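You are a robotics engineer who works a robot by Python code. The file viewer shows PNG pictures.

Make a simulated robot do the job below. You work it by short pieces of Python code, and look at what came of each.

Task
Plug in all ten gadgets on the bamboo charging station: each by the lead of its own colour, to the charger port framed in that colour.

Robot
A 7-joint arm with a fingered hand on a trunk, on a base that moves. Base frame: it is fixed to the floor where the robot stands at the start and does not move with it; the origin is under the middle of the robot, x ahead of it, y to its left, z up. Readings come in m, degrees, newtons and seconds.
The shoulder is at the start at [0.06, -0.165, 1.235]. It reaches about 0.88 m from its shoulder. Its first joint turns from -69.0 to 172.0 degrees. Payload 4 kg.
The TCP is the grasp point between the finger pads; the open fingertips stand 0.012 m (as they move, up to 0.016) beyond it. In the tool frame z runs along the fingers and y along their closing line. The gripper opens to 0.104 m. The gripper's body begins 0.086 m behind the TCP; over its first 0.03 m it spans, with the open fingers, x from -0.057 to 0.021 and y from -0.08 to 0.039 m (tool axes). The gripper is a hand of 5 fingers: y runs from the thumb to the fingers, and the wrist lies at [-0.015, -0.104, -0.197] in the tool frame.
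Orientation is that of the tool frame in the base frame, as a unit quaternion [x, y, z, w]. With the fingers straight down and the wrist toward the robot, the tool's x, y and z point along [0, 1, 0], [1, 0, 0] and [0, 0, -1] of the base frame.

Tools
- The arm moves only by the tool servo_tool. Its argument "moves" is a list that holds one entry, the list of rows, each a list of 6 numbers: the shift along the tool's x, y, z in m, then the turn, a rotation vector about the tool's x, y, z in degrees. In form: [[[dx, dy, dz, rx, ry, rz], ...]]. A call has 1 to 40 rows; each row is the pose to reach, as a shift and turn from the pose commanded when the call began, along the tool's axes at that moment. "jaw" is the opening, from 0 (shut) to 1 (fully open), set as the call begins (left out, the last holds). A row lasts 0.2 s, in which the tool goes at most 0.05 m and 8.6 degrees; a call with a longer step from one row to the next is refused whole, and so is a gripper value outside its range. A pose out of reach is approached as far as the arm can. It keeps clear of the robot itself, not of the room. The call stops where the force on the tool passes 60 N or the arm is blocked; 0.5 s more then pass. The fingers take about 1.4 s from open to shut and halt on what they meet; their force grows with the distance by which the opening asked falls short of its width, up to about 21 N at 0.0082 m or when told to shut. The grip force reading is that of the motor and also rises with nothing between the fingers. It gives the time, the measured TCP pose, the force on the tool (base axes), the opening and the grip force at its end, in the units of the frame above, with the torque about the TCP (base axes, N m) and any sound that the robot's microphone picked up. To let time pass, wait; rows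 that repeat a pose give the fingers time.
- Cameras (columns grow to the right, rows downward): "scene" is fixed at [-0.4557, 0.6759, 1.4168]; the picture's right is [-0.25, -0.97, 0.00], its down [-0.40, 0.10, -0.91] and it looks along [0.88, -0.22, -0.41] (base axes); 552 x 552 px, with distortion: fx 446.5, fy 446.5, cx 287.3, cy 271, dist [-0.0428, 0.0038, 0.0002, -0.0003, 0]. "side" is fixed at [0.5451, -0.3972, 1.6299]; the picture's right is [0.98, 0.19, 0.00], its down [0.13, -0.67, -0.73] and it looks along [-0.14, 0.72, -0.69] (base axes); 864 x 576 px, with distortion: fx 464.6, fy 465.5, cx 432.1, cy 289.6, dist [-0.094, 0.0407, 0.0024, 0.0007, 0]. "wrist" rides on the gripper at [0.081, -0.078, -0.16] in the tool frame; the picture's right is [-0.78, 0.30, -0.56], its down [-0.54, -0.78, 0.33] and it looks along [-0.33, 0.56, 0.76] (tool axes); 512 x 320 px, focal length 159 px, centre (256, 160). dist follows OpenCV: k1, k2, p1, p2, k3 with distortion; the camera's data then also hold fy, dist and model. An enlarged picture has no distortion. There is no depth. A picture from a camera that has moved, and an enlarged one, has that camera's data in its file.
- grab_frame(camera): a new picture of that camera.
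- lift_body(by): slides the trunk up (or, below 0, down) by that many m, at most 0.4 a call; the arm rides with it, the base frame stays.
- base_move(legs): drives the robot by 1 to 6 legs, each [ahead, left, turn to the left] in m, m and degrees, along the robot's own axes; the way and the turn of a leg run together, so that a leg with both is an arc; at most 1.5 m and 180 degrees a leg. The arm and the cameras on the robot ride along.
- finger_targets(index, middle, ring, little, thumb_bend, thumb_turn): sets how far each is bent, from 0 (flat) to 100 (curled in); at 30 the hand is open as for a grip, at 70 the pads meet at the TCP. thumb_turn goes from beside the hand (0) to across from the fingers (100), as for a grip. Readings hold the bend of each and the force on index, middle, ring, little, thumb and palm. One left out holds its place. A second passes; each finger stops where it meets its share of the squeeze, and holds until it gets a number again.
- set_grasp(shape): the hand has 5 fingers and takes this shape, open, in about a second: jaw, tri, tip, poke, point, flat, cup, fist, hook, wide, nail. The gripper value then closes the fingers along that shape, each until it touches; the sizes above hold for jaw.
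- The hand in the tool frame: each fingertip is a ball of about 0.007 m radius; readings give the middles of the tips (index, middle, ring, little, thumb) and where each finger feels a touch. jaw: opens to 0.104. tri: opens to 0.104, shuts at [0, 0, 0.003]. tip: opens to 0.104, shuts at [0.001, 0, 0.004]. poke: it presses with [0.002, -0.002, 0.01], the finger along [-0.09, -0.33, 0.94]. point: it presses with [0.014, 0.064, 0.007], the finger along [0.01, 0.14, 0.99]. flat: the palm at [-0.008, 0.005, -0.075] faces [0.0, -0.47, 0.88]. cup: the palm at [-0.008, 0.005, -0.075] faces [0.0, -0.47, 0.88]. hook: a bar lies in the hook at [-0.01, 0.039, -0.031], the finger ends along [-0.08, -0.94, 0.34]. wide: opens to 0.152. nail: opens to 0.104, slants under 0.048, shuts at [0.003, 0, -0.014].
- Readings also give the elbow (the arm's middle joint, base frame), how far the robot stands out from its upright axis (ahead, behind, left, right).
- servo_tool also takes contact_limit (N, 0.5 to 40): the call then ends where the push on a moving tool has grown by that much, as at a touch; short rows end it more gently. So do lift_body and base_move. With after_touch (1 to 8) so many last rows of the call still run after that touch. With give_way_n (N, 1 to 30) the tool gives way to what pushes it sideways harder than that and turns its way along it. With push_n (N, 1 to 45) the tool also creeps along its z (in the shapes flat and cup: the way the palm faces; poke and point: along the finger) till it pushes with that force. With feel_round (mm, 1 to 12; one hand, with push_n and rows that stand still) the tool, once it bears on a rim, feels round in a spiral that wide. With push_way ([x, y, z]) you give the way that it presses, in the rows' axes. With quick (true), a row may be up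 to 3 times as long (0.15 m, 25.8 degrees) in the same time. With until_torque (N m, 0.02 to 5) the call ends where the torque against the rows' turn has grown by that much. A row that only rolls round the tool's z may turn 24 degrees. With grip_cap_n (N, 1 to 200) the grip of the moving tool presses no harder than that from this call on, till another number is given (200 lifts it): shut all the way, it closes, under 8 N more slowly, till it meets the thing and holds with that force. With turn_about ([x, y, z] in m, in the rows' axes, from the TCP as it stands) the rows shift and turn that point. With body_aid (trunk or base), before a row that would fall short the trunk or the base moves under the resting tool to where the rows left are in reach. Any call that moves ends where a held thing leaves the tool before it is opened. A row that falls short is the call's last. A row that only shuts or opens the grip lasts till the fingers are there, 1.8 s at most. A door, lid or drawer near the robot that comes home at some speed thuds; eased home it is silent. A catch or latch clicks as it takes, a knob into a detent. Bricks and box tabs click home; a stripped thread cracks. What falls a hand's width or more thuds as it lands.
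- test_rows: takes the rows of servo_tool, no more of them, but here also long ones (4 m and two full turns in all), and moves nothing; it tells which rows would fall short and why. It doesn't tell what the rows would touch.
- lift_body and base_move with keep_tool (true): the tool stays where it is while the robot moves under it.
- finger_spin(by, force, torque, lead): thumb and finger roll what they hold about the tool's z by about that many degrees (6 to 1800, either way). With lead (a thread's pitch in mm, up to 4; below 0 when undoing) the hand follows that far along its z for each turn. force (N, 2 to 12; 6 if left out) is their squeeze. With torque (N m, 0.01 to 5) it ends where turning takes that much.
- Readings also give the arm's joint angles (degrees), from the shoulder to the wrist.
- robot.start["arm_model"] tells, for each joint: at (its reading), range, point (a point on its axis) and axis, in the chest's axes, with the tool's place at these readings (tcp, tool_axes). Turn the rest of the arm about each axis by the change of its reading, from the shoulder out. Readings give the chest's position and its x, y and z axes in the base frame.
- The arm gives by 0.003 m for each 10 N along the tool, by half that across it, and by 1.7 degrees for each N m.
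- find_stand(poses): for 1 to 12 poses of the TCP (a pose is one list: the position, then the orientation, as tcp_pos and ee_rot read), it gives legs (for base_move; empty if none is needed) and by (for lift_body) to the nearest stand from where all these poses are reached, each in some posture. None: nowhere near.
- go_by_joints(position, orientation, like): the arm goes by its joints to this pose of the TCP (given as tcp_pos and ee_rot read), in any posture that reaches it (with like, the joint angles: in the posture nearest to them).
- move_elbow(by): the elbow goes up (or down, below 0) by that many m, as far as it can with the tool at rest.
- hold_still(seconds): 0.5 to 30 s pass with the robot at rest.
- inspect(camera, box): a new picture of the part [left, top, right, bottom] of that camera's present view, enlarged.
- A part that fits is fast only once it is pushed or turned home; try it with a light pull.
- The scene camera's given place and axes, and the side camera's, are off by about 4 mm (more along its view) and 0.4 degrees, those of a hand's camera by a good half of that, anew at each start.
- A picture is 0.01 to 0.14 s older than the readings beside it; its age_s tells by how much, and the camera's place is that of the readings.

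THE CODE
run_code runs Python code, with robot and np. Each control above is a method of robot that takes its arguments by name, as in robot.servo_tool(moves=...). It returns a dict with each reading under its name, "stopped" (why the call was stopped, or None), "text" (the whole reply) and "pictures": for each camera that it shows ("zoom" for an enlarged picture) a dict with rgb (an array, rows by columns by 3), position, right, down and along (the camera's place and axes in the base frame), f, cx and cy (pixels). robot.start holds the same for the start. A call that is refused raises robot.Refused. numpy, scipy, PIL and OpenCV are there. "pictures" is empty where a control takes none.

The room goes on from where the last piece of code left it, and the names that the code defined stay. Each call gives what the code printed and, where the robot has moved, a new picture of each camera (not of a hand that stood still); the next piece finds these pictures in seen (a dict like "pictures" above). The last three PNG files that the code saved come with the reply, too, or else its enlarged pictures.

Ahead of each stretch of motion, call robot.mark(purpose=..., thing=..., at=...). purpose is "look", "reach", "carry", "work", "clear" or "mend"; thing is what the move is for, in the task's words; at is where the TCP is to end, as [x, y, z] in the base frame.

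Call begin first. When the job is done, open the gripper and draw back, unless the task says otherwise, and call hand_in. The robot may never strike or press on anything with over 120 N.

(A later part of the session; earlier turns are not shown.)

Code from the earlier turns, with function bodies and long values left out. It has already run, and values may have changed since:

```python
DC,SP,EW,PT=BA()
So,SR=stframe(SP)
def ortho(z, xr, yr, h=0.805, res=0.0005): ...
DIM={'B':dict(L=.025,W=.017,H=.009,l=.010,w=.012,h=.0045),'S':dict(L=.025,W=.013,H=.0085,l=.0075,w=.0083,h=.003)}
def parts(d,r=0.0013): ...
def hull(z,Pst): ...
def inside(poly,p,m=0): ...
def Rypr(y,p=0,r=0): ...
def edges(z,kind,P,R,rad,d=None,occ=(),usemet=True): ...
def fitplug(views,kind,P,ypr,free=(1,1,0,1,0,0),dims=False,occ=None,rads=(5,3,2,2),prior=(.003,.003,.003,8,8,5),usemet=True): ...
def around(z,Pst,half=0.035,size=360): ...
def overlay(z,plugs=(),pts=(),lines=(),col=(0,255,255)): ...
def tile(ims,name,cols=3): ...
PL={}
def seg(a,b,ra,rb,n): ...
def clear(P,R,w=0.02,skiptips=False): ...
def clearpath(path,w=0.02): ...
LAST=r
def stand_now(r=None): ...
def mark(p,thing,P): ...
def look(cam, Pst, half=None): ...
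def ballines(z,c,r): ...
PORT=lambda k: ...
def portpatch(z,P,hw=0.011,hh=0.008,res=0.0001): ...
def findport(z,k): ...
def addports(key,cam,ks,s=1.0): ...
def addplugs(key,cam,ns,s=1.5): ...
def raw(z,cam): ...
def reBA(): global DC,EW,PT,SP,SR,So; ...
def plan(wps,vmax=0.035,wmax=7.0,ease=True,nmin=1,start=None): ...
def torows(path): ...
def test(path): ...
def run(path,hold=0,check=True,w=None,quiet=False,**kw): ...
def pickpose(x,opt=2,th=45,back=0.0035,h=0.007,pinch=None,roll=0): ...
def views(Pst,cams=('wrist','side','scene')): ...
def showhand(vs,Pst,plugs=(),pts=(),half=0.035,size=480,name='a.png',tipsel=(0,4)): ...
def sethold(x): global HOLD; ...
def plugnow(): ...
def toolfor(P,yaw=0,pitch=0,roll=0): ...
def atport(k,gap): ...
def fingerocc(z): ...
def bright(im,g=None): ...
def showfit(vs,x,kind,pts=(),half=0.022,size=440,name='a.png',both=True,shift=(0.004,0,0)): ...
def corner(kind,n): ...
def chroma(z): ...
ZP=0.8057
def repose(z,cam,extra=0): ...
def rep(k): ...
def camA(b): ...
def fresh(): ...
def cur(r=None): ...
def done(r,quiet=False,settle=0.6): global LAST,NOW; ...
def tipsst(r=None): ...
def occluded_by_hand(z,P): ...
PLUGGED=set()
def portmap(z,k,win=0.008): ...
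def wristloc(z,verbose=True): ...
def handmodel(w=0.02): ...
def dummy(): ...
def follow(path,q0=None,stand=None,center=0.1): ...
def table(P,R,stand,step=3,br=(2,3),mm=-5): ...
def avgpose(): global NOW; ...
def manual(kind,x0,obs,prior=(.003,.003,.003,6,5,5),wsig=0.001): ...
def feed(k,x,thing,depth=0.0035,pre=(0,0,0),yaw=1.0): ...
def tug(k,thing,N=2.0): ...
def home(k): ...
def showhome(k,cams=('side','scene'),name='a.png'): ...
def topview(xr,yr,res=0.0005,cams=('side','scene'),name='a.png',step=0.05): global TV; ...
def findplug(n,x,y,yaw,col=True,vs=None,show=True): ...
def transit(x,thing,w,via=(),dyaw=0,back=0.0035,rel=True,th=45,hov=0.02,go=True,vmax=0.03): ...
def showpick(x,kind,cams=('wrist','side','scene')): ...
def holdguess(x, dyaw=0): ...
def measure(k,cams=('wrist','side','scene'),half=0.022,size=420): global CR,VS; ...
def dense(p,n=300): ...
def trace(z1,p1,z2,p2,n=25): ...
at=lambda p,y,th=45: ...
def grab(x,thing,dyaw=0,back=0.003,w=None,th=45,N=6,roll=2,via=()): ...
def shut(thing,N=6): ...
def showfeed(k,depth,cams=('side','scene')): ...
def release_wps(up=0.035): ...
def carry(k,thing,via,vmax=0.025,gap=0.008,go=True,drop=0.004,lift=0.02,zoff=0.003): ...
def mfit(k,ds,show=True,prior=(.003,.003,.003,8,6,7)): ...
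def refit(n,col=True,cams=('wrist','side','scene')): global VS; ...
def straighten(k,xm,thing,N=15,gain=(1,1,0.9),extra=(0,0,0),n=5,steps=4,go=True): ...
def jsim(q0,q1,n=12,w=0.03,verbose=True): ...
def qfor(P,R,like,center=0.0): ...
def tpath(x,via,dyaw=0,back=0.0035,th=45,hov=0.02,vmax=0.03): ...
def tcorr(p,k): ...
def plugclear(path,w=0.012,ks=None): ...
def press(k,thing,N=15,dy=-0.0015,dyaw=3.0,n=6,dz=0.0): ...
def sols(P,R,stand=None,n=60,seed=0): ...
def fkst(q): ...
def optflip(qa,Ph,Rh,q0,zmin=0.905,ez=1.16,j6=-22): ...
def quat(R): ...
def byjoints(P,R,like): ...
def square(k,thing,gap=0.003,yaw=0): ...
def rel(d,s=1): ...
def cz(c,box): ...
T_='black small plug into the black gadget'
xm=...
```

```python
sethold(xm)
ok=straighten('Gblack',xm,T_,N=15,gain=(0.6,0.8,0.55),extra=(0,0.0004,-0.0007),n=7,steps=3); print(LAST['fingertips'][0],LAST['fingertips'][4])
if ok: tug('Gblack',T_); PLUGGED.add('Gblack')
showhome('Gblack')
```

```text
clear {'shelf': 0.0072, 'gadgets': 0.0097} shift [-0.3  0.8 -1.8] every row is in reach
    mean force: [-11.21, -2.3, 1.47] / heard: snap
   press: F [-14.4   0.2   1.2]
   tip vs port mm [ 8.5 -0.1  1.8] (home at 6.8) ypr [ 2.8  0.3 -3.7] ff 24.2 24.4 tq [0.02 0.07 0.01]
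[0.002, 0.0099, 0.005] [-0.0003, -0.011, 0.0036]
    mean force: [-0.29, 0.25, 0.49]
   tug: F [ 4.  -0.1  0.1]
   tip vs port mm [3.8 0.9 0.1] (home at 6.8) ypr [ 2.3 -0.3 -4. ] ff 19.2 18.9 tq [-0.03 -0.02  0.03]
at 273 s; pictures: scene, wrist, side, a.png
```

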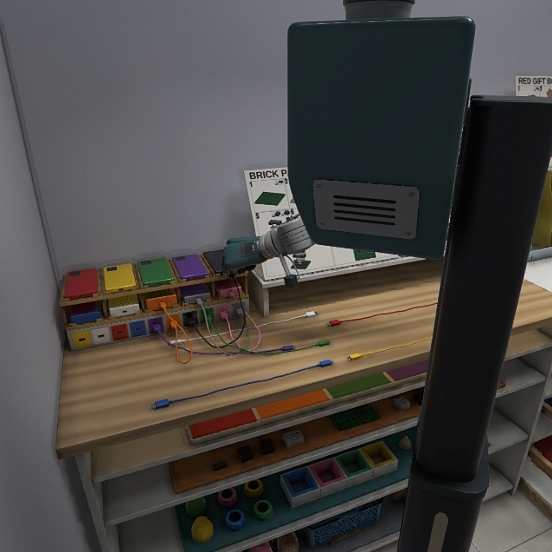

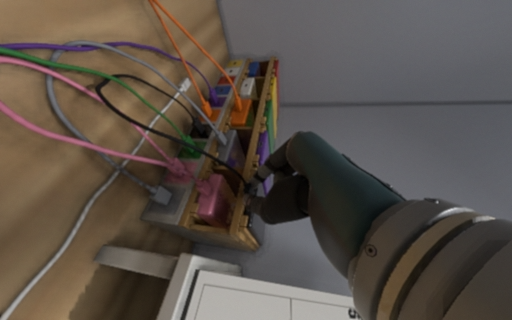

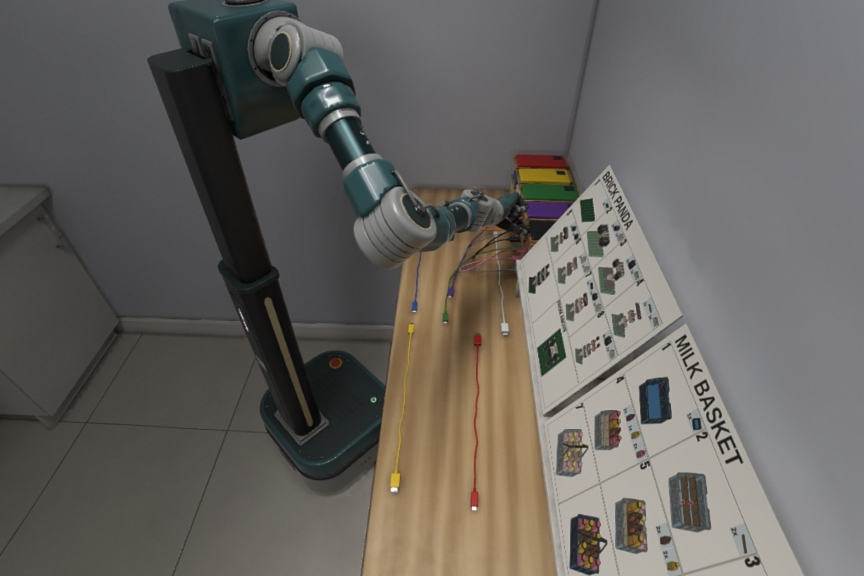

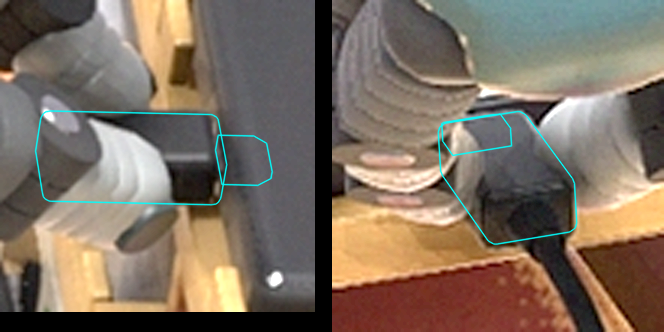

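```python
topview((-0.3,-0.04),(-0.45,0.0),0.0005,('side','scene'))
```

```text
at 273 s; pictures: a.png
```

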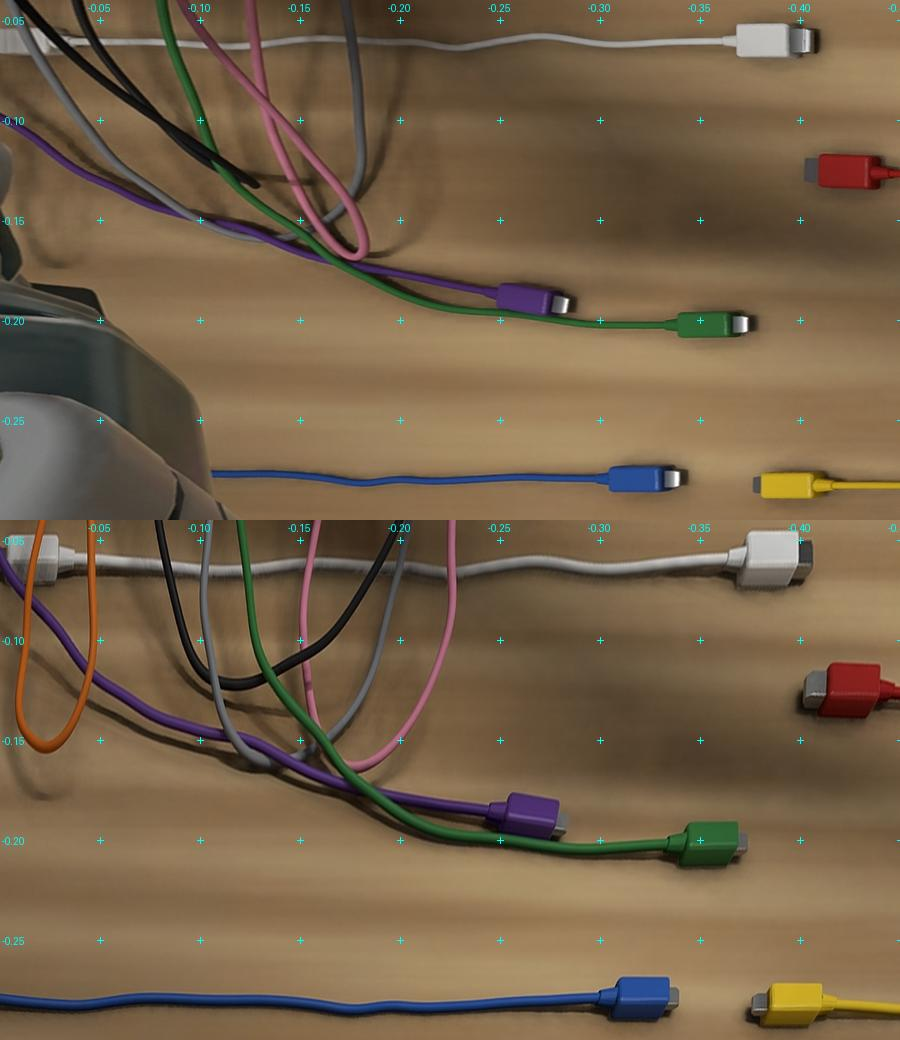

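```python
findplug('greenS',-0.202,-0.351,-90)
H0=HOLD
def nominal(kind):
    global HOLD
    x=np.array([0,0,ZP,0,0,0.]); P,R=pickpose(x,h=0.0062,back=0.003,roll=2); HOLD=((x[:3]-P)@R,R.T)
def cordclear(P,R,k,L=0.08,w=0.012):
    H=handmodel(w); c=H[:,:3]@R.T+P; out=[]
    for s in (0.035,0.05,0.065,0.08,0.1): out.append(round(float((np.linalg.norm(c-(PORT(k)-[s,0,0]),axis=1)-H[:,3]).min()),3))
    return out
nominal('B')
for k in ('Cblue','Cred','Cwhite','Cyellow','Gwhite','Gblue','Gyellow','Gred','Gpurple'):
    pp=toolfor(home(k)[:3]+[0.002,0,0],0); others=[o for o in PT if o!=k]
    print(k,plugclear([pp],ks=others),'cord Ggreen',cordclear(*pp,'Ggreen'),'Gorange',cordclear(*pp,'Gorange'),'wall',round(clear(*pp)['wall'],3))
HOLD=H0
```

```text
greenS [ -0.2021  -0.354    0.8057 -89.6462   0.       0.    ] [41, 47] 0.25
Cblue {'Gwhite': -0.009, 'Gyellow': 0.0104, 'Cred': 0.0067, 'Cpurple': 0.0042} cord Ggreen [0.025, 0.014, -0.0, -0.014, -0.027] Gorange [0.025, 0.016, 0.011, 0.008, 0.011] wall 0.136
Cred {'Gblue': 0.0235, 'Gwhite': 0.0051, 'Gyellow': 0.0189, 'Cwhite': 0.0067, 'Cblue': 0.0042} cord Ggreen [0.047, 0.033, 0.021, 0.01, -0.005] Gorange [0.06, 0.05, 0.043, 0.037, 0.032] wall 0.092
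Cwhite {'Gblue': -0.009, 'Gred': 0.0108, 'Gwhite': 0.0228, 'Cyellow': 0.0067, 'Cred': 0.0042} cord Ggreen [0.07, 0.057, 0.044, 0.033, 0.019] Gorange [0.088, 0.08, 0.073, 0.066, 0.057] wall 0.048
Cyellow {'Gblue': 0.0032, 'Gred': 0.0188, 'Cwhite': 0.0042} cord Ggreen [0.091, 0.08, 0.07, 0.061, 0.05] Gorange [0.115, 0.105, 0.096, 0.089, 0.081] wall 0.004
Gwhite {'Gyellow': -0.008} cord Ggreen [0.042, 0.036, 0.027, 0.021, 0.019] Gorange [0.05, 0.048, 0.049, 0.054, 0.062] wall 0.112
Gblue {'Gred': -0.008} cord Ggreen [0.101, 0.091, 0.082, 0.074, 0.065] Gorange [0.132, 0.127, 0.122, 0.117, 0.111] wall 0.022
Gyellow {} cord Ggreen [0.051, 0.05, 0.051, 0.056, 0.064] Gorange [0.085, 0.088, 0.092, 0.097, 0.104] wall 0.112
Gred {} cord Ggreen [0.133, 0.13, 0.125, 0.121, 0.115] Gorange [0.157, 0.156, 0.156, 0.158, 0.156] wall 0.022
Gpurple {} cord Ggreen [0.053, 0.053, 0.056, 0.062, 0.071] Gorange [0.086, 0.088, 0.092, 0.096, 0.104] wall 0.292
at 273 s; pictures: b.png
```

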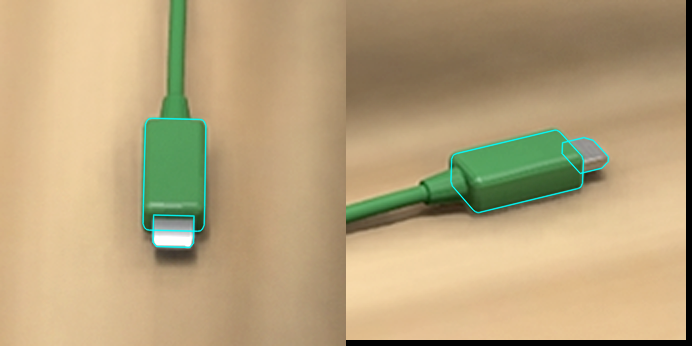

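```python
T_='green small plug'
via=[at([-0.125,-0.245,0.965],-32),at([-0.185,-0.31,0.895],-72)]
transit(PL['greenS'],T_,0.024,via=via,vmax=0.035)
xf=refit('greenS',True,('wrist','side','scene'))
```

```text
19 {'bench': 0.0118, 'wall': 0.3784, 'riser': 0.0867, 'leg': 0.099, 'station': 0.1153, 'shelf': 0.0558, 'gadgets': 0.0525, 'board': 0.0777}
t 279.2 | P [-0.2029 -0.3446  0.8265] (settled [ 0.5 -0.1  0.7] ) F [-0.4  0.2  0.1] w 0.0233 grip 0.1 q [-26  16  -8 102 -43 -89  50] elb [-0.47 -0.47  1.08]
    off mm [-1.8 -0.4  2.4] deg [-0.1  0.1  0.2]
greenS [ -0.2021  -0.354    0.8057 -89.6462   0.       0.    ] -> [ -0.2028  -0.3537   0.8057 -88.9961   0.       0.    ] [71, 40, 22] 0.54
at 279 s; pictures: scene, wrist, side, a.png
```

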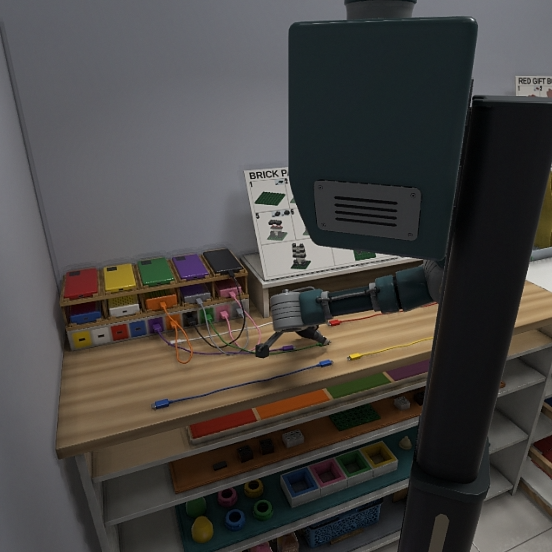

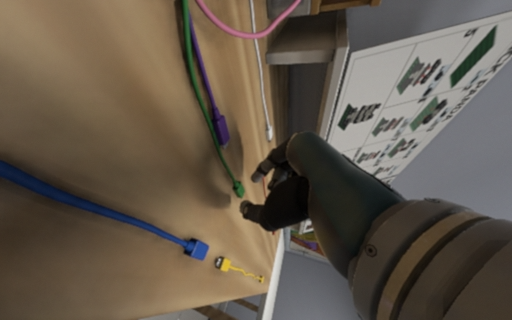

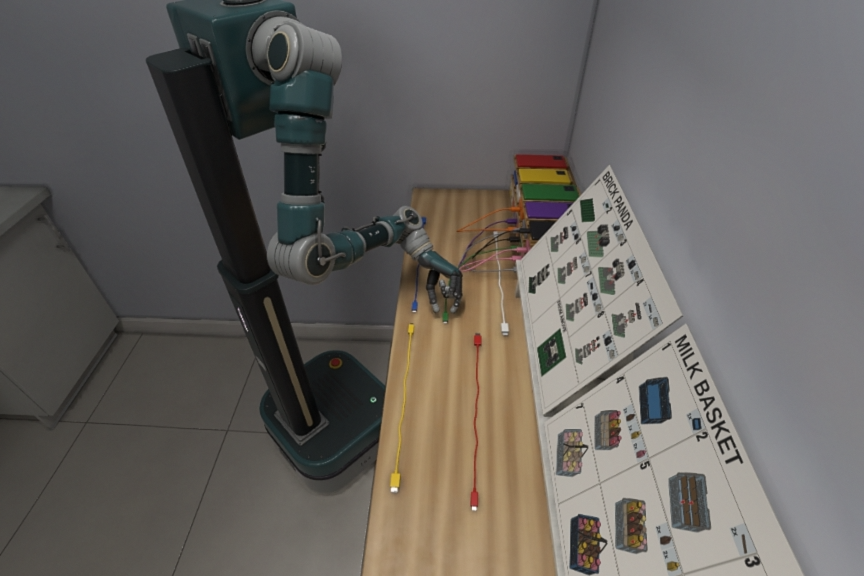

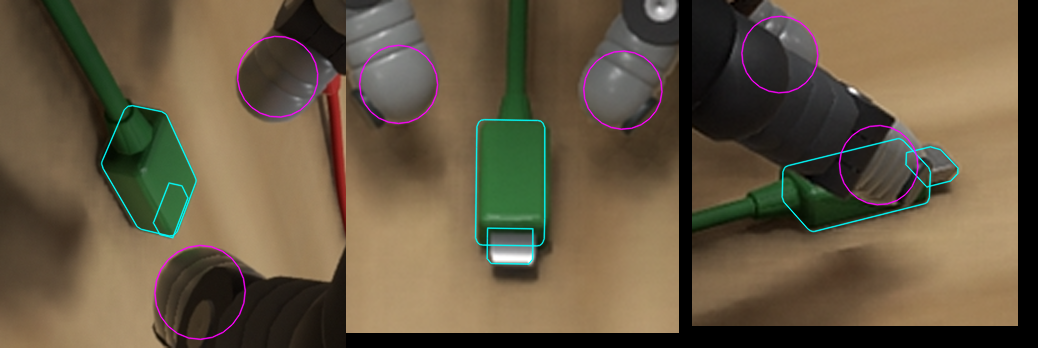

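```python
x=(PL['greenS']+xf)/2
grab(x,T_,back=0.0035); shut(T_); print(holdguess(x), LAST['fingertips'][4],[l for l in LAST['text'].split('\n') if l.startswith('touch')])
viaG=[([-0.212,-0.31,0.88],-72),([-0.205,-0.19,0.95],-42),([-0.14,-0.06,0.972],-15),([-0.078,-0.01,0.96],-3)]
p=carry('Ggreen',T_,viaG,go=False); print(plugclear(p))
showfit([look(c,x[:3]) for c in ('side',)],plugnow(),'S',[],both=True,size=300)
```

```text
near: [-0.9 -0.7  0.6] F [0.2 0.6 0.6]
    mean force: [-0.18, 0.94, 3.55]
down: [-1.  -0.5 -0.1] F [0.1 2.2 5.8] tips z [0.8091 0.8093] ff [0.9, 0.0, 0.1, 0.0, 5.2, 0.0]
    mean force: [1.13, 0.51, 7.12]
shut: grip 20.4 ff [25.9, 0.0, 0.0, 0.1, 19.3, 0.0] tips z [0.8064 0.8095] apart 0.0214 F [ 0.8 -1.8  6.8]
[ -0.2024  -0.3538   0.8057 -89.5155   0.       0.    ] [-0.0018, -0.0113, 0.0026] ['touch: [[0.0012, 0.0078, 0.0061], -, -, -, [-0.0007, -0.0075, 0.0027]]']
23 {'shelf': 0.0188, 'gadgets': 0.0213} home clear 0.0011
every row is in reach
(array([-29.,  17.,  -8., 106., -46., -88.,  50.]), True, array([-0.48, -0.48,  1.09]))
(array([-32.,  21., -15., 119., -49., -87.,  40.]), True, array([-0.47, -0.51,  1.11]))
(array([-30.,  24., -21., 126., -49., -84.,  29.]), True, array([-0.45, -0.51,  1.11]))
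(array([-24.,  27., -26., 129., -44., -79.,  20.]), True, array([-0.42, -0.49,  1.1 ]))
(array([-14.,  30., -28., 126., -33., -72.,  10.]), True, array([-0.37, -0.47,  1.09]))
(array([ -4.,  35., -29., 120., -19., -62.,   3.]), True, array([-0.32, -0.44,  1.1 ]))
(array([  6.,  40., -31., 108.,  -6., -47.,  -4.]), True, array([-0.27, -0.43,  1.12]))
(array([ 11.,  42., -33.,  98.,   1., -39.,  -7.]), True, array([-0.25, -0.42,  1.14]))
{}
at 283 s; pictures: scene, wrist, side, a.png
```

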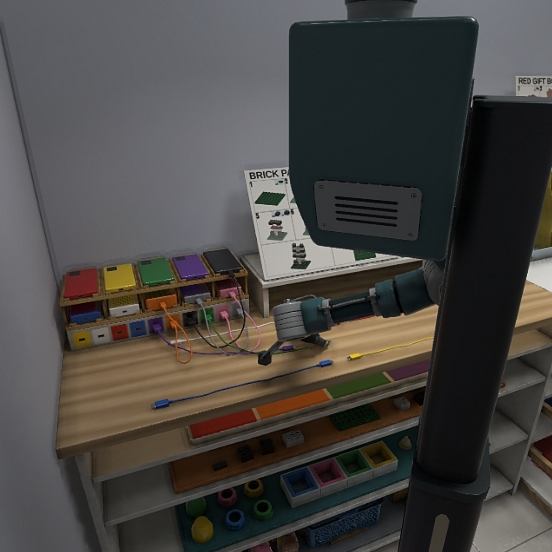

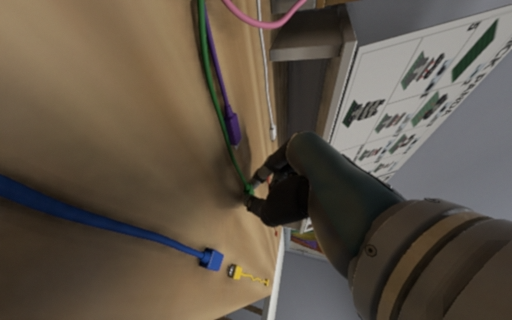

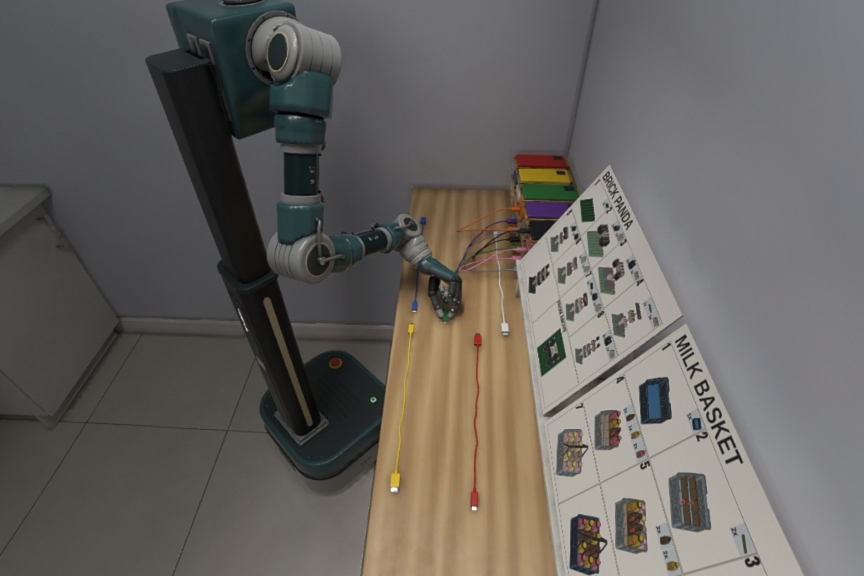

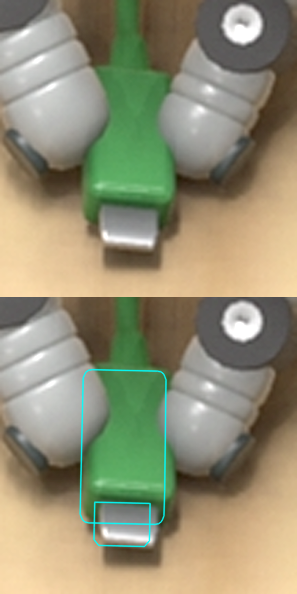

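```python
carry('Ggreen',T_,viaG,vmax=0.025); print(LAST['fingertips'][0],LAST['fingertips'][4]); measure('Ggreen')
```

```text
23 {'shelf': 0.0188, 'gadgets': 0.0213} home clear 0.0011
t 288.8 | P [-0.028  -0.0001  0.949 ] (settled [2.4 1.1 0.3] ) F [-0.3 -0.5  0.1] w 0.0043 grip 9.4 q [ 11  43 -33  99   0 -38  -6] elb [-0.24 -0.42  1.14]
    off mm [ 0.2 -1.  -1.8] deg [0.3 0.6 0.1]
[0.002, 0.0102, 0.0051] [0.0012, -0.013, 0.0028]
   expected [-0.0246 -0.0012  0.944   0.0784  0.4577  0.2496] port [0.0038 0.0002 0.9429] offsets [0, 436, 872] grip 9.4
at 289 s; pictures: scene, wrist, side, a.png
```

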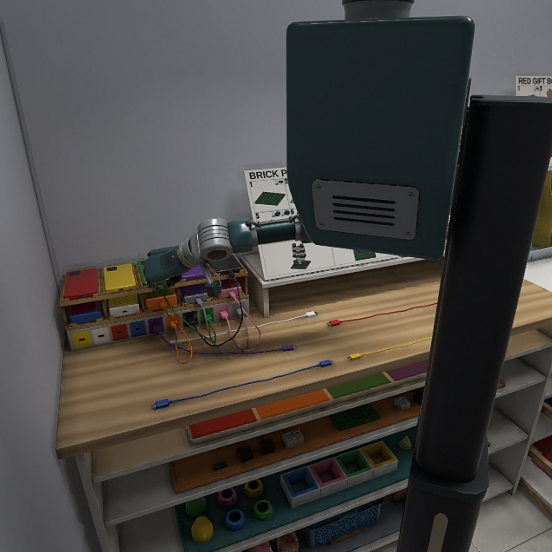

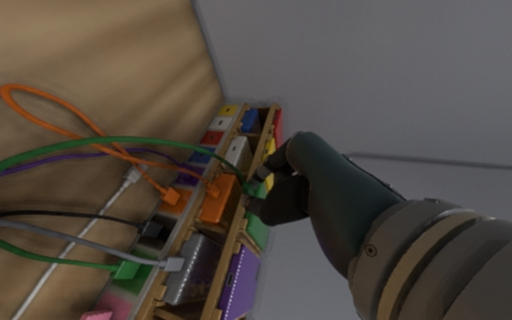

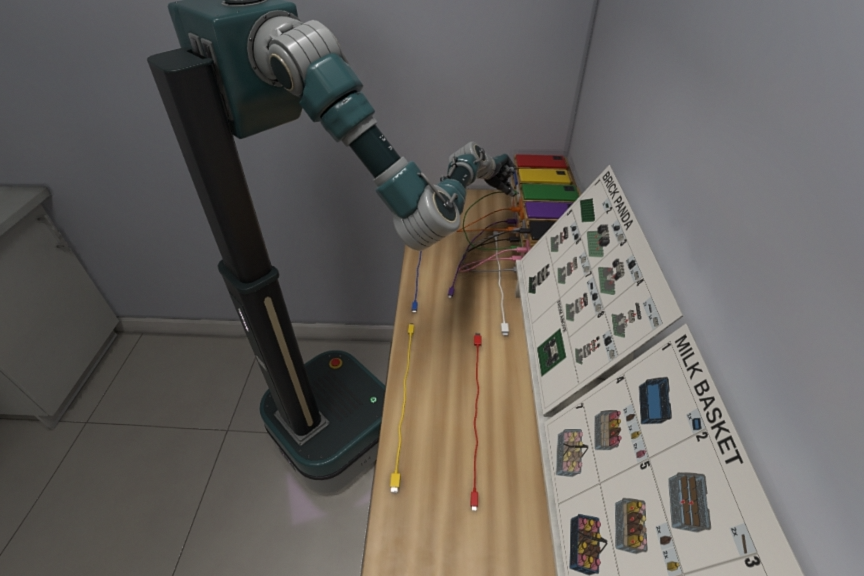

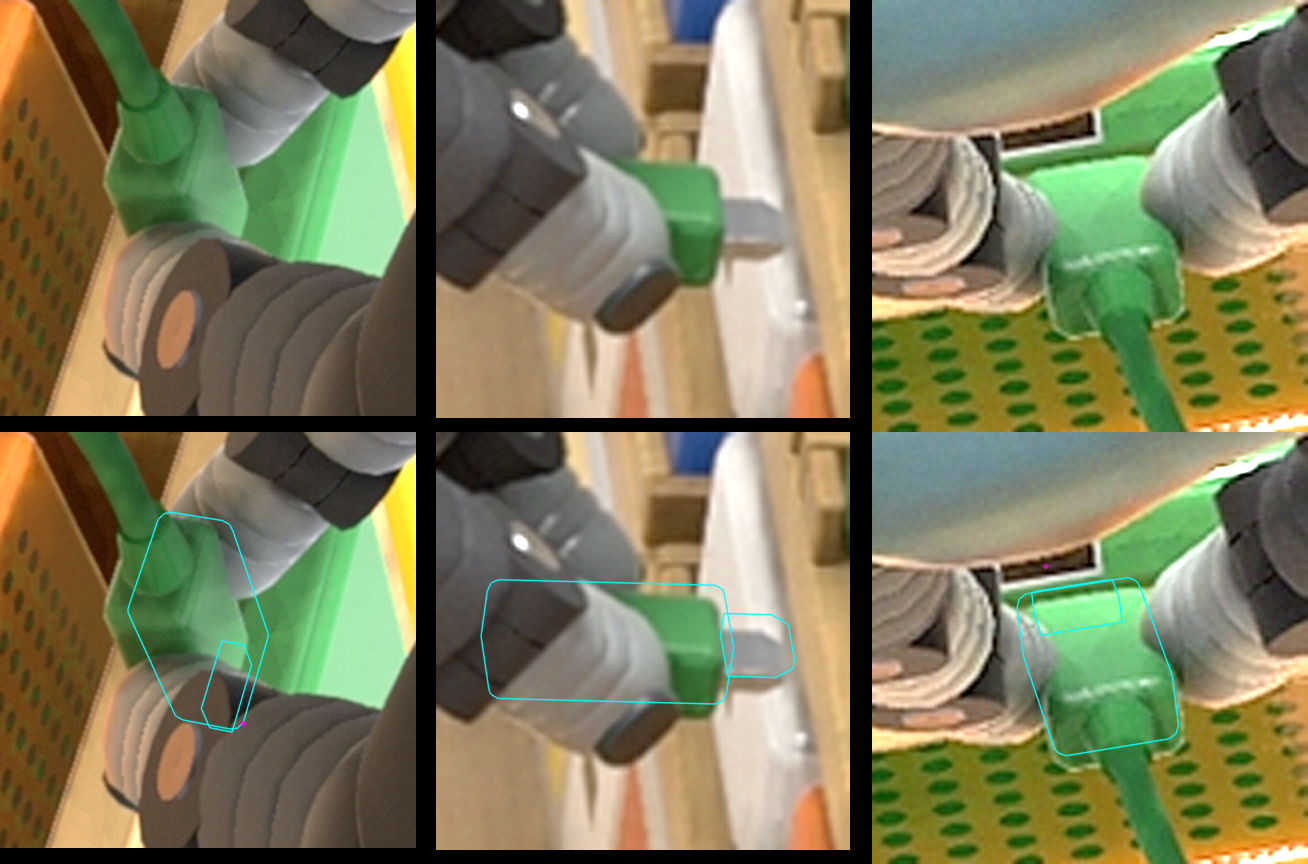

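```python
xm=mfit('Ggreen',[dict(rtl=(215,92),rtr=(180,196),rbr=(104,182),ftl=(248,205)),dict(ftl=(279,165),ftr=(286,218),fbr=(278,286),mtl=(336,202),mtr=(346,243)),dict(rtl=(178,270),rtr=(305,247),rbr=(313,319),rbl=(186,340),ftr=(276,155))],prior=(.003,.003,.003,10,6,10))
```

```text
res [-1.4  0.3 -0.7 -0.9  2.  -0.3  0.3  0.8 -1.2  0.5 -1.   2.1 -1.3 -1.5  2.5  0.9  0.6 -1.5  2.2  0.2 -1.6  1.9 -1.6 -1.2  2.3 -2.2 -1.4  0.9] wrist shift [-0.2 -0.7 -0.4]
   fit [-0.0255 -0.0018  0.943  -1.2472  0.4176  0.1425] tip vs port [-10.   -2.4  -0. ]
at 289 s; pictures: a.png
```

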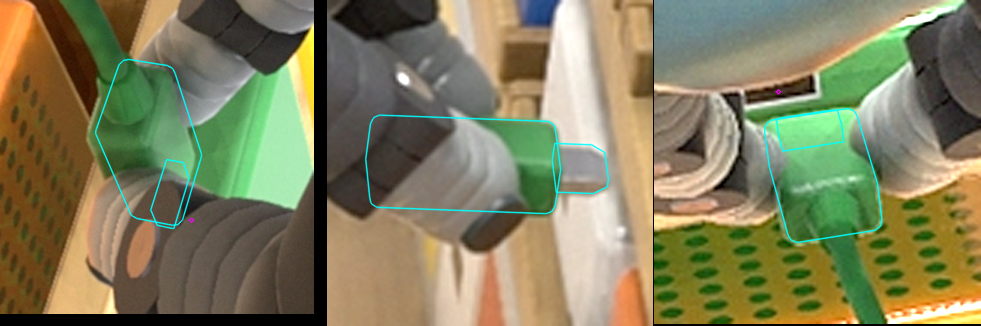

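```python
def feed(k,x,thing,depth=0.0035,pre=(0,0,0),yaw=1.0,roll=0,pitch=0):
    sethold(x); d=DIM['B' if k[0]=='C' else 'S']; g0=-(x[0]+d['L']/2+d['l']-PORT(k)[0]); pre=np.array(pre); Q=Rypr(yaw,pitch,roll)
    pose=lambda g: toolfor(PORT(k)+pre-np.array([g,0,0])-Q[:,0]*(d['L']/2+d['l']),yaw,pitch,roll)
    first=plan([pose(min(g0,0.008)*0.6)],vmax=0.003,wmax=2.5,ease=False,nmin=2)
    path=first+[pose(g) for g in (0.002,0.0005,-0.001,-0.0025,-depth)]
    mark('work',thing,path[-1][0]); run(path,hold=1,contact_limit=5,quiet=True); avgpose(); F=np.array(LAST['ft_force'])@SR; print('   feed: F',F.round(1),LAST['fingertips'][0],LAST['fingertips'][4]); return rep(k),F
T_='green small plug into the green gadget'
tip,F=feed('Ggreen',xm,T_,depth=0.0033,yaw=-1,roll=3,pre=(0,-0.0002,-0.0003)); showfeed('Ggreen',0.002)
```

```text
stopped in row 8: the force on the tool changed by as much as was asked; the commanded pose now lies on the ro
   feed: F [-2.3  1.   0.2] [0.0009, 0.0097, 0.0059] [-0.0002, -0.0119, 0.0035]
   tip vs port mm [2.1 1.2 1.3] (home at 6.8) ypr [-1.2  0.2  2.9] ff 21.3 21.2 tq [-0.01  0.02  0.05]
at 292 s; pictures: scene, wrist, side, a.png
```

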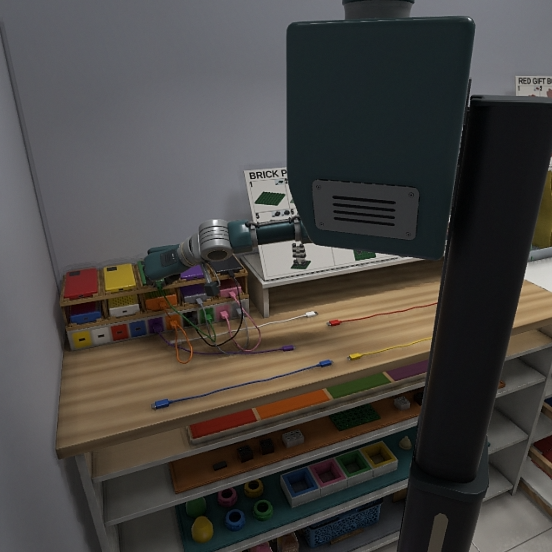

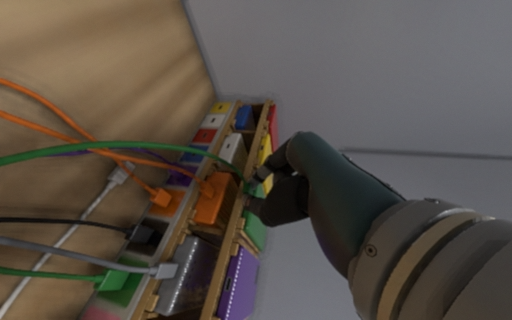

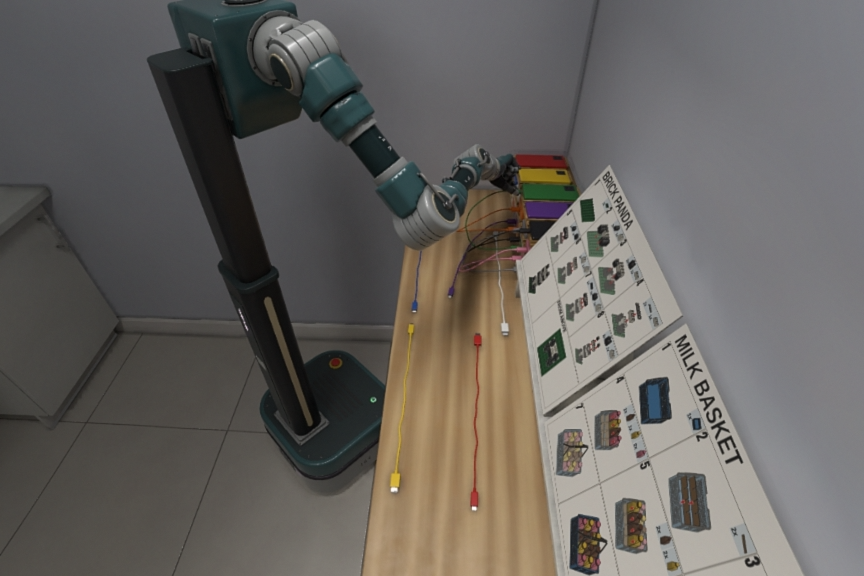

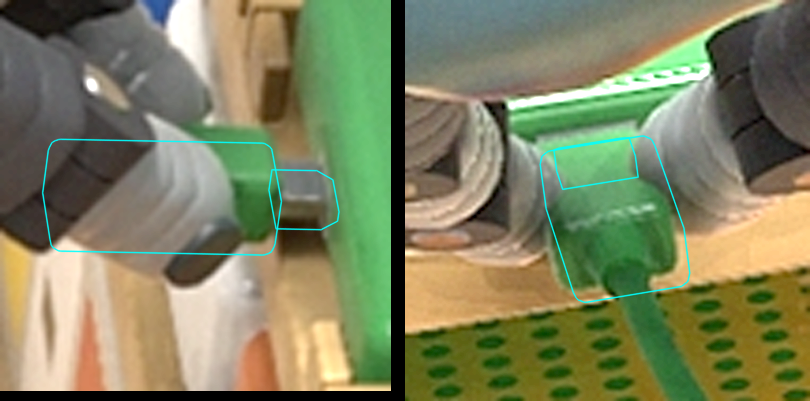

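```python
if press('Ggreen',T_,N=15,dy=-0.0014,dyaw=1.2,n=7,dz=-0.0009): tug('Ggreen',T_); PLUGGED.add('Ggreen')
showhome('Ggreen'); print(len(PLUGGED))
```

```text
mean force: [-11.41, -1.4, 1.96] / heard: snap
   press: F [-12.3  -1.2   1.5]
   tip vs port mm [10.2  1.7  2. ] (home at 6.8) ypr [0.2 0.2 3. ] ff 22.3 23.0 tq [-0.04  0.03 -0.02]
    mean force: [-0.5, 0.19, -0.08]
   tug: F [ 2.3 -0.6 -0.9]
   tip vs port mm [ 3.9  0.6 -0.4] (home at 6.8) ypr [-0.1 -0.   2.8] ff 19.9 20.5 tq [ 0.01  0.01 -0.03]
11
at 295 s; pictures: scene, wrist, side, a.png
```

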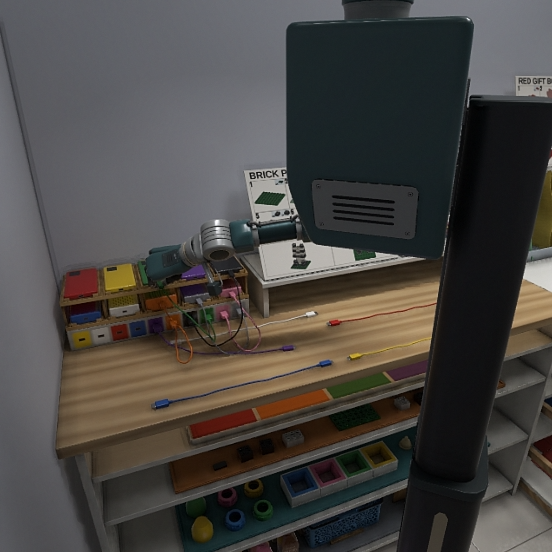

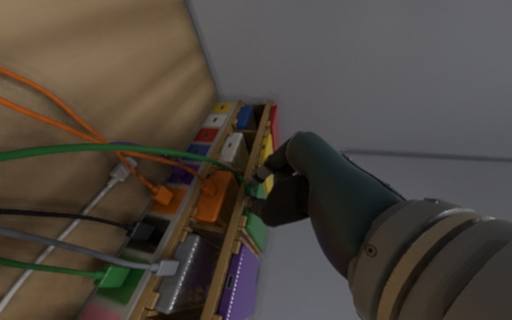

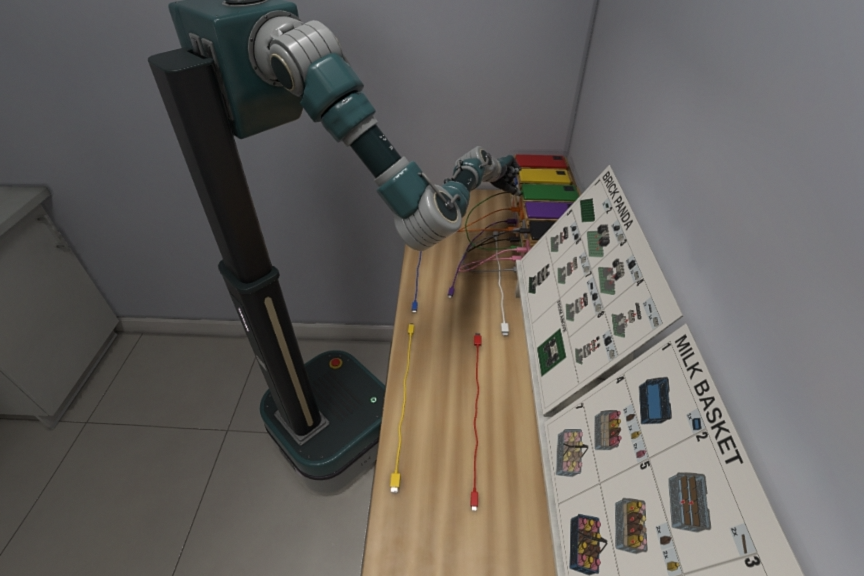

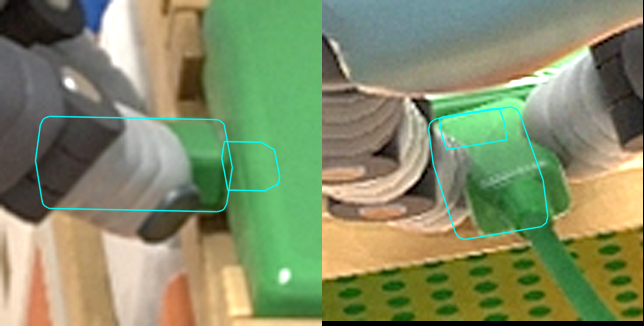

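```python
T_='purple small plug'
TV=[look(c,[-0.19,-0.265,ZP]) for c in ('side','scene')]; findplug('purpleS',-0.189,-0.264,-100,show=False)
via=[at([-0.135,-0.08,0.985],-28),at([-0.19,-0.195,0.925],-72)]
p=tpath(PL['purpleS'],via,dyaw=3); print(test(p))
transit(PL['purpleS'],T_,0.024,via=via,vmax=0.035,dyaw=3)
xf=refit('purpleS',True,('wrist','side','scene'))
```

```text
purpleS [  -0.1893   -0.2643    0.8057 -100.2235    0.        0.    ] [37, 46] 0.46
every row is in reach
21 {'bench': 0.0118, 'wall': 0.2023, 'riser': 0.1082, 'leg': 0.1193, 'station': 0.1154, 'shelf': 0.0551, 'gadgets': 0.0515, 'board': 0.124}
t 301.2 | P [-0.1871 -0.2565  0.827 ] (settled [ 1.7 -1.5  0.7] ) F [ 0.8 -0.3  0.2] w 0.0252 grip 0.1 q [-11   8 -10  92 -46 -98  49] elb [-0.45 -0.38  1.06]
    off mm [-0.  -1.8  2.9] deg [0.1 0.3 0.4]
purpleS [  -0.1893   -0.2643    0.8057 -100.2235    0.        0.    ] -> [ -0.1896  -0.2653   0.8057 -99.6985   0.       0.    ] [74, 37, 27] 0.28
at 301 s; pictures: scene, wrist, side, a.png
```

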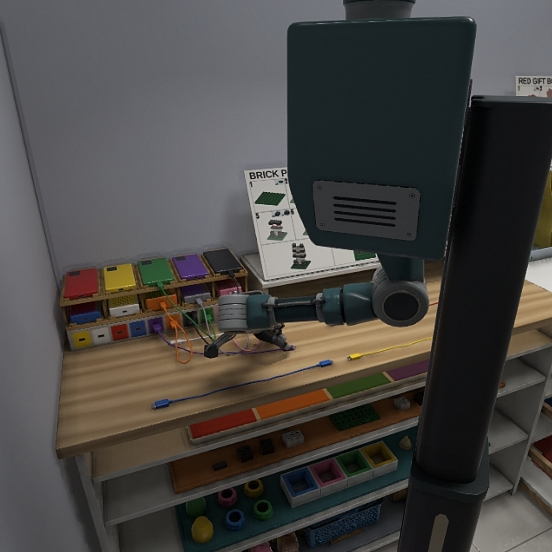

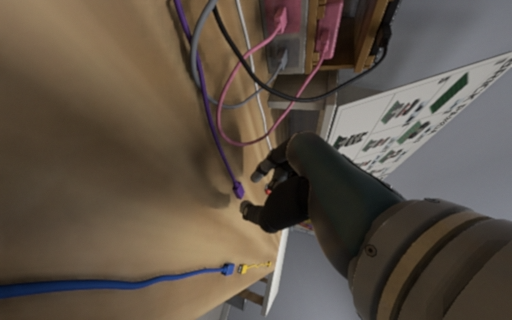

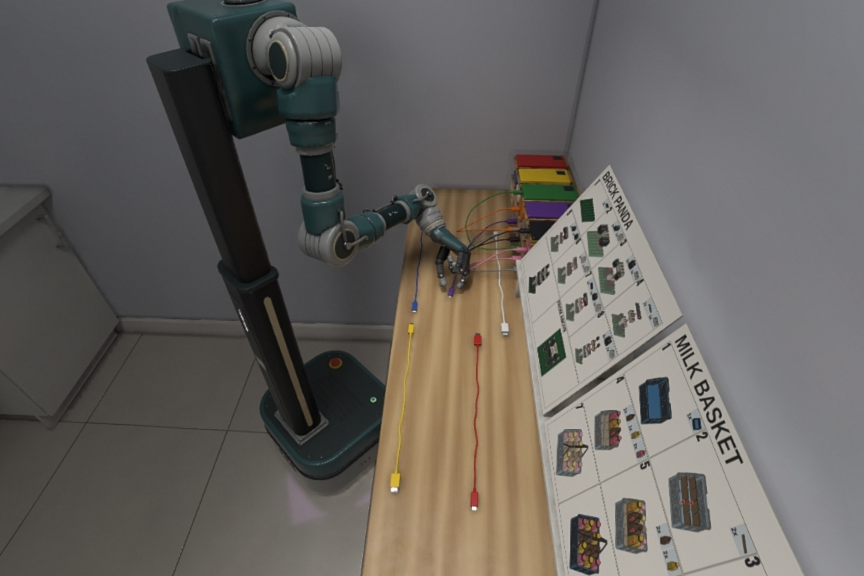

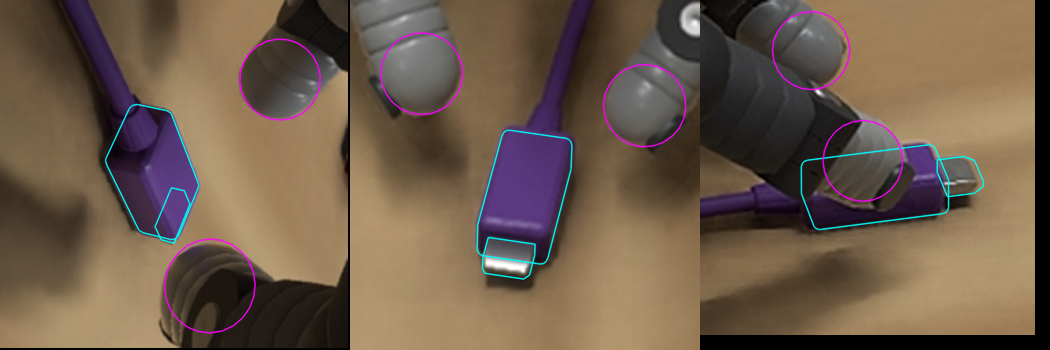

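```python
x=(PL['purpleS']+xf)/2
grab(x,T_,back=0.0035,dyaw=3); shut(T_); print(holdguess(x), LAST['fingertips'][4],[l for l in LAST['text'].split('\n') if l.startswith('touch')])
viaP=[([-0.195,-0.228,0.875],-80),([-0.17,-0.16,0.94],-48),([-0.115,-0.11,0.96],-18),([-0.07,-0.094,0.956],-4)]
p=carry('Gpurple',T_,viaP,go=False); print(plugclear(p))
showfit([look(c,x[:3]) for c in ('side',)],plugnow(),'S',[],both=True,size=300)
```

```text
near: [0.6 1.2 0.4] F [0.3 2.2 3.9]
    mean force: [-0.57, 1.3, 6.18]
down: [0.5 0.5 0.1] F [-0.7  1.5  8.2] tips z [0.8091 0.8087] ff [0.1, 0.0, 0.0, 0.1, 7.4, 0.0]
    mean force: [0.79, -0.05, 5.74]
shut: grip 21.2 ff [28.0, 0.0, 0.0, 0.0, 21.6, 0.0] tips z [0.8081 0.8096] apart 0.0209 F [1.2 0.6 6.1]
[ -0.1868  -0.2651   0.8057 -97.2272   0.       0.    ] [-0.0013, -0.0108, 0.0034] ['touch: [[0.0009, 0.0081, 0.0079], -, -, -, [-0.0012, -0.0062, 0.0032]]']
19 {'shelf': 0.0203, 'gadgets': 0.0226} home clear 0.0027
every row is in reach
(array([-11.,   8., -10.,  90., -49., -97.,  52.]), True, array([-0.45, -0.38,  1.05]))
(array([-15.,  11., -18., 105., -51., -96.,  40.]), True, array([-0.46, -0.41,  1.06]))
(array([-16.,  16., -23., 116., -49., -90.,  28.]), True, array([-0.44, -0.43,  1.07]))
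(array([-16.,  24., -25., 122., -41., -80.,  19.]), True, array([-0.4 , -0.46,  1.08]))
(array([-14.,  36., -23., 123., -26., -66.,  12.]), True, array([-0.34, -0.48,  1.11]))
(array([ -9.,  51., -24., 116.,  -9., -43.,   7.]), True, array([-0.27, -0.5 ,  1.17]))
(array([ -3.,  55., -27., 106.,  -2., -32.,   3.]), True, array([-0.25, -0.5 ,  1.19]))
{}
at 305 s; pictures: scene, wrist, side, a.png
```

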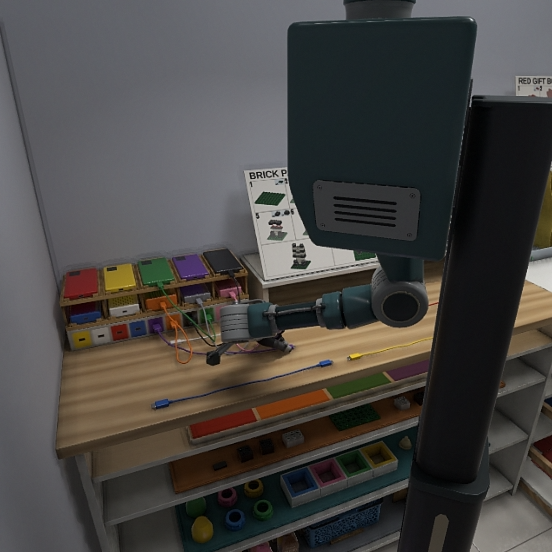

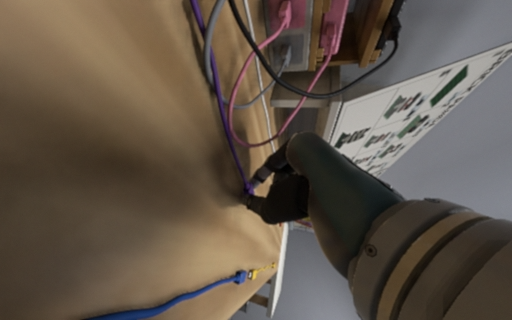

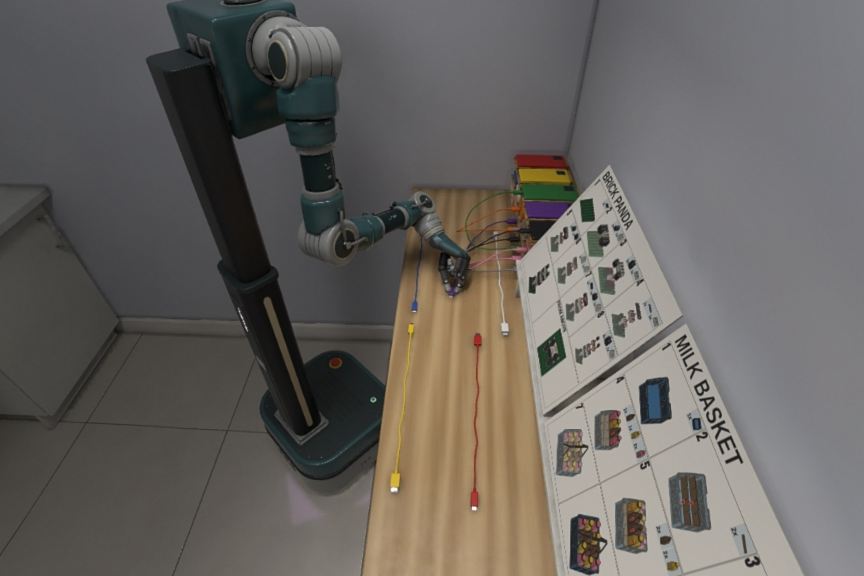

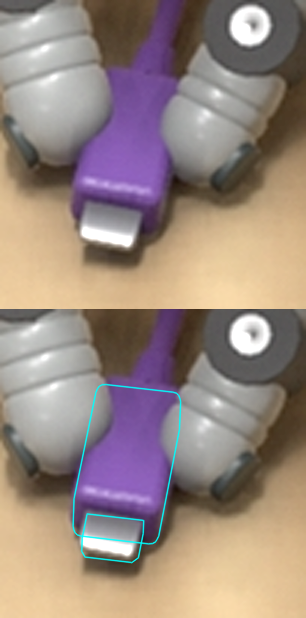

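```python
carry('Gpurple',T_,viaP,vmax=0.022); print(LAST['fingertips'][0],LAST['fingertips'][4]); measure('Gpurple')
```

```text
20 {'shelf': 0.0203, 'gadgets': 0.0226} home clear 0.0027
t 310.0 | P [-0.0291 -0.091   0.9481] (settled [1.3 0.7 1.3] ) F [-0.5  0.4  0. ] w 0.0017 grip 9.4 q [ -3  56 -28 106  -4 -32   6] elb [-0.24 -0.49  1.19]
    off mm [ 0.3 -1.2 -4.1] deg [-0.1  0.5 -0.3]
[0.001, 0.0094, 0.0051] [0.0001, -0.0133, 0.0041]
   expected [-0.024  -0.0916  0.9415 -0.2986  0.4194 -0.1428] port [ 0.0037 -0.0899  0.9433] offsets [0, 424, 848] grip 9.4
at 310 s; pictures: scene, wrist, side, a.png
```

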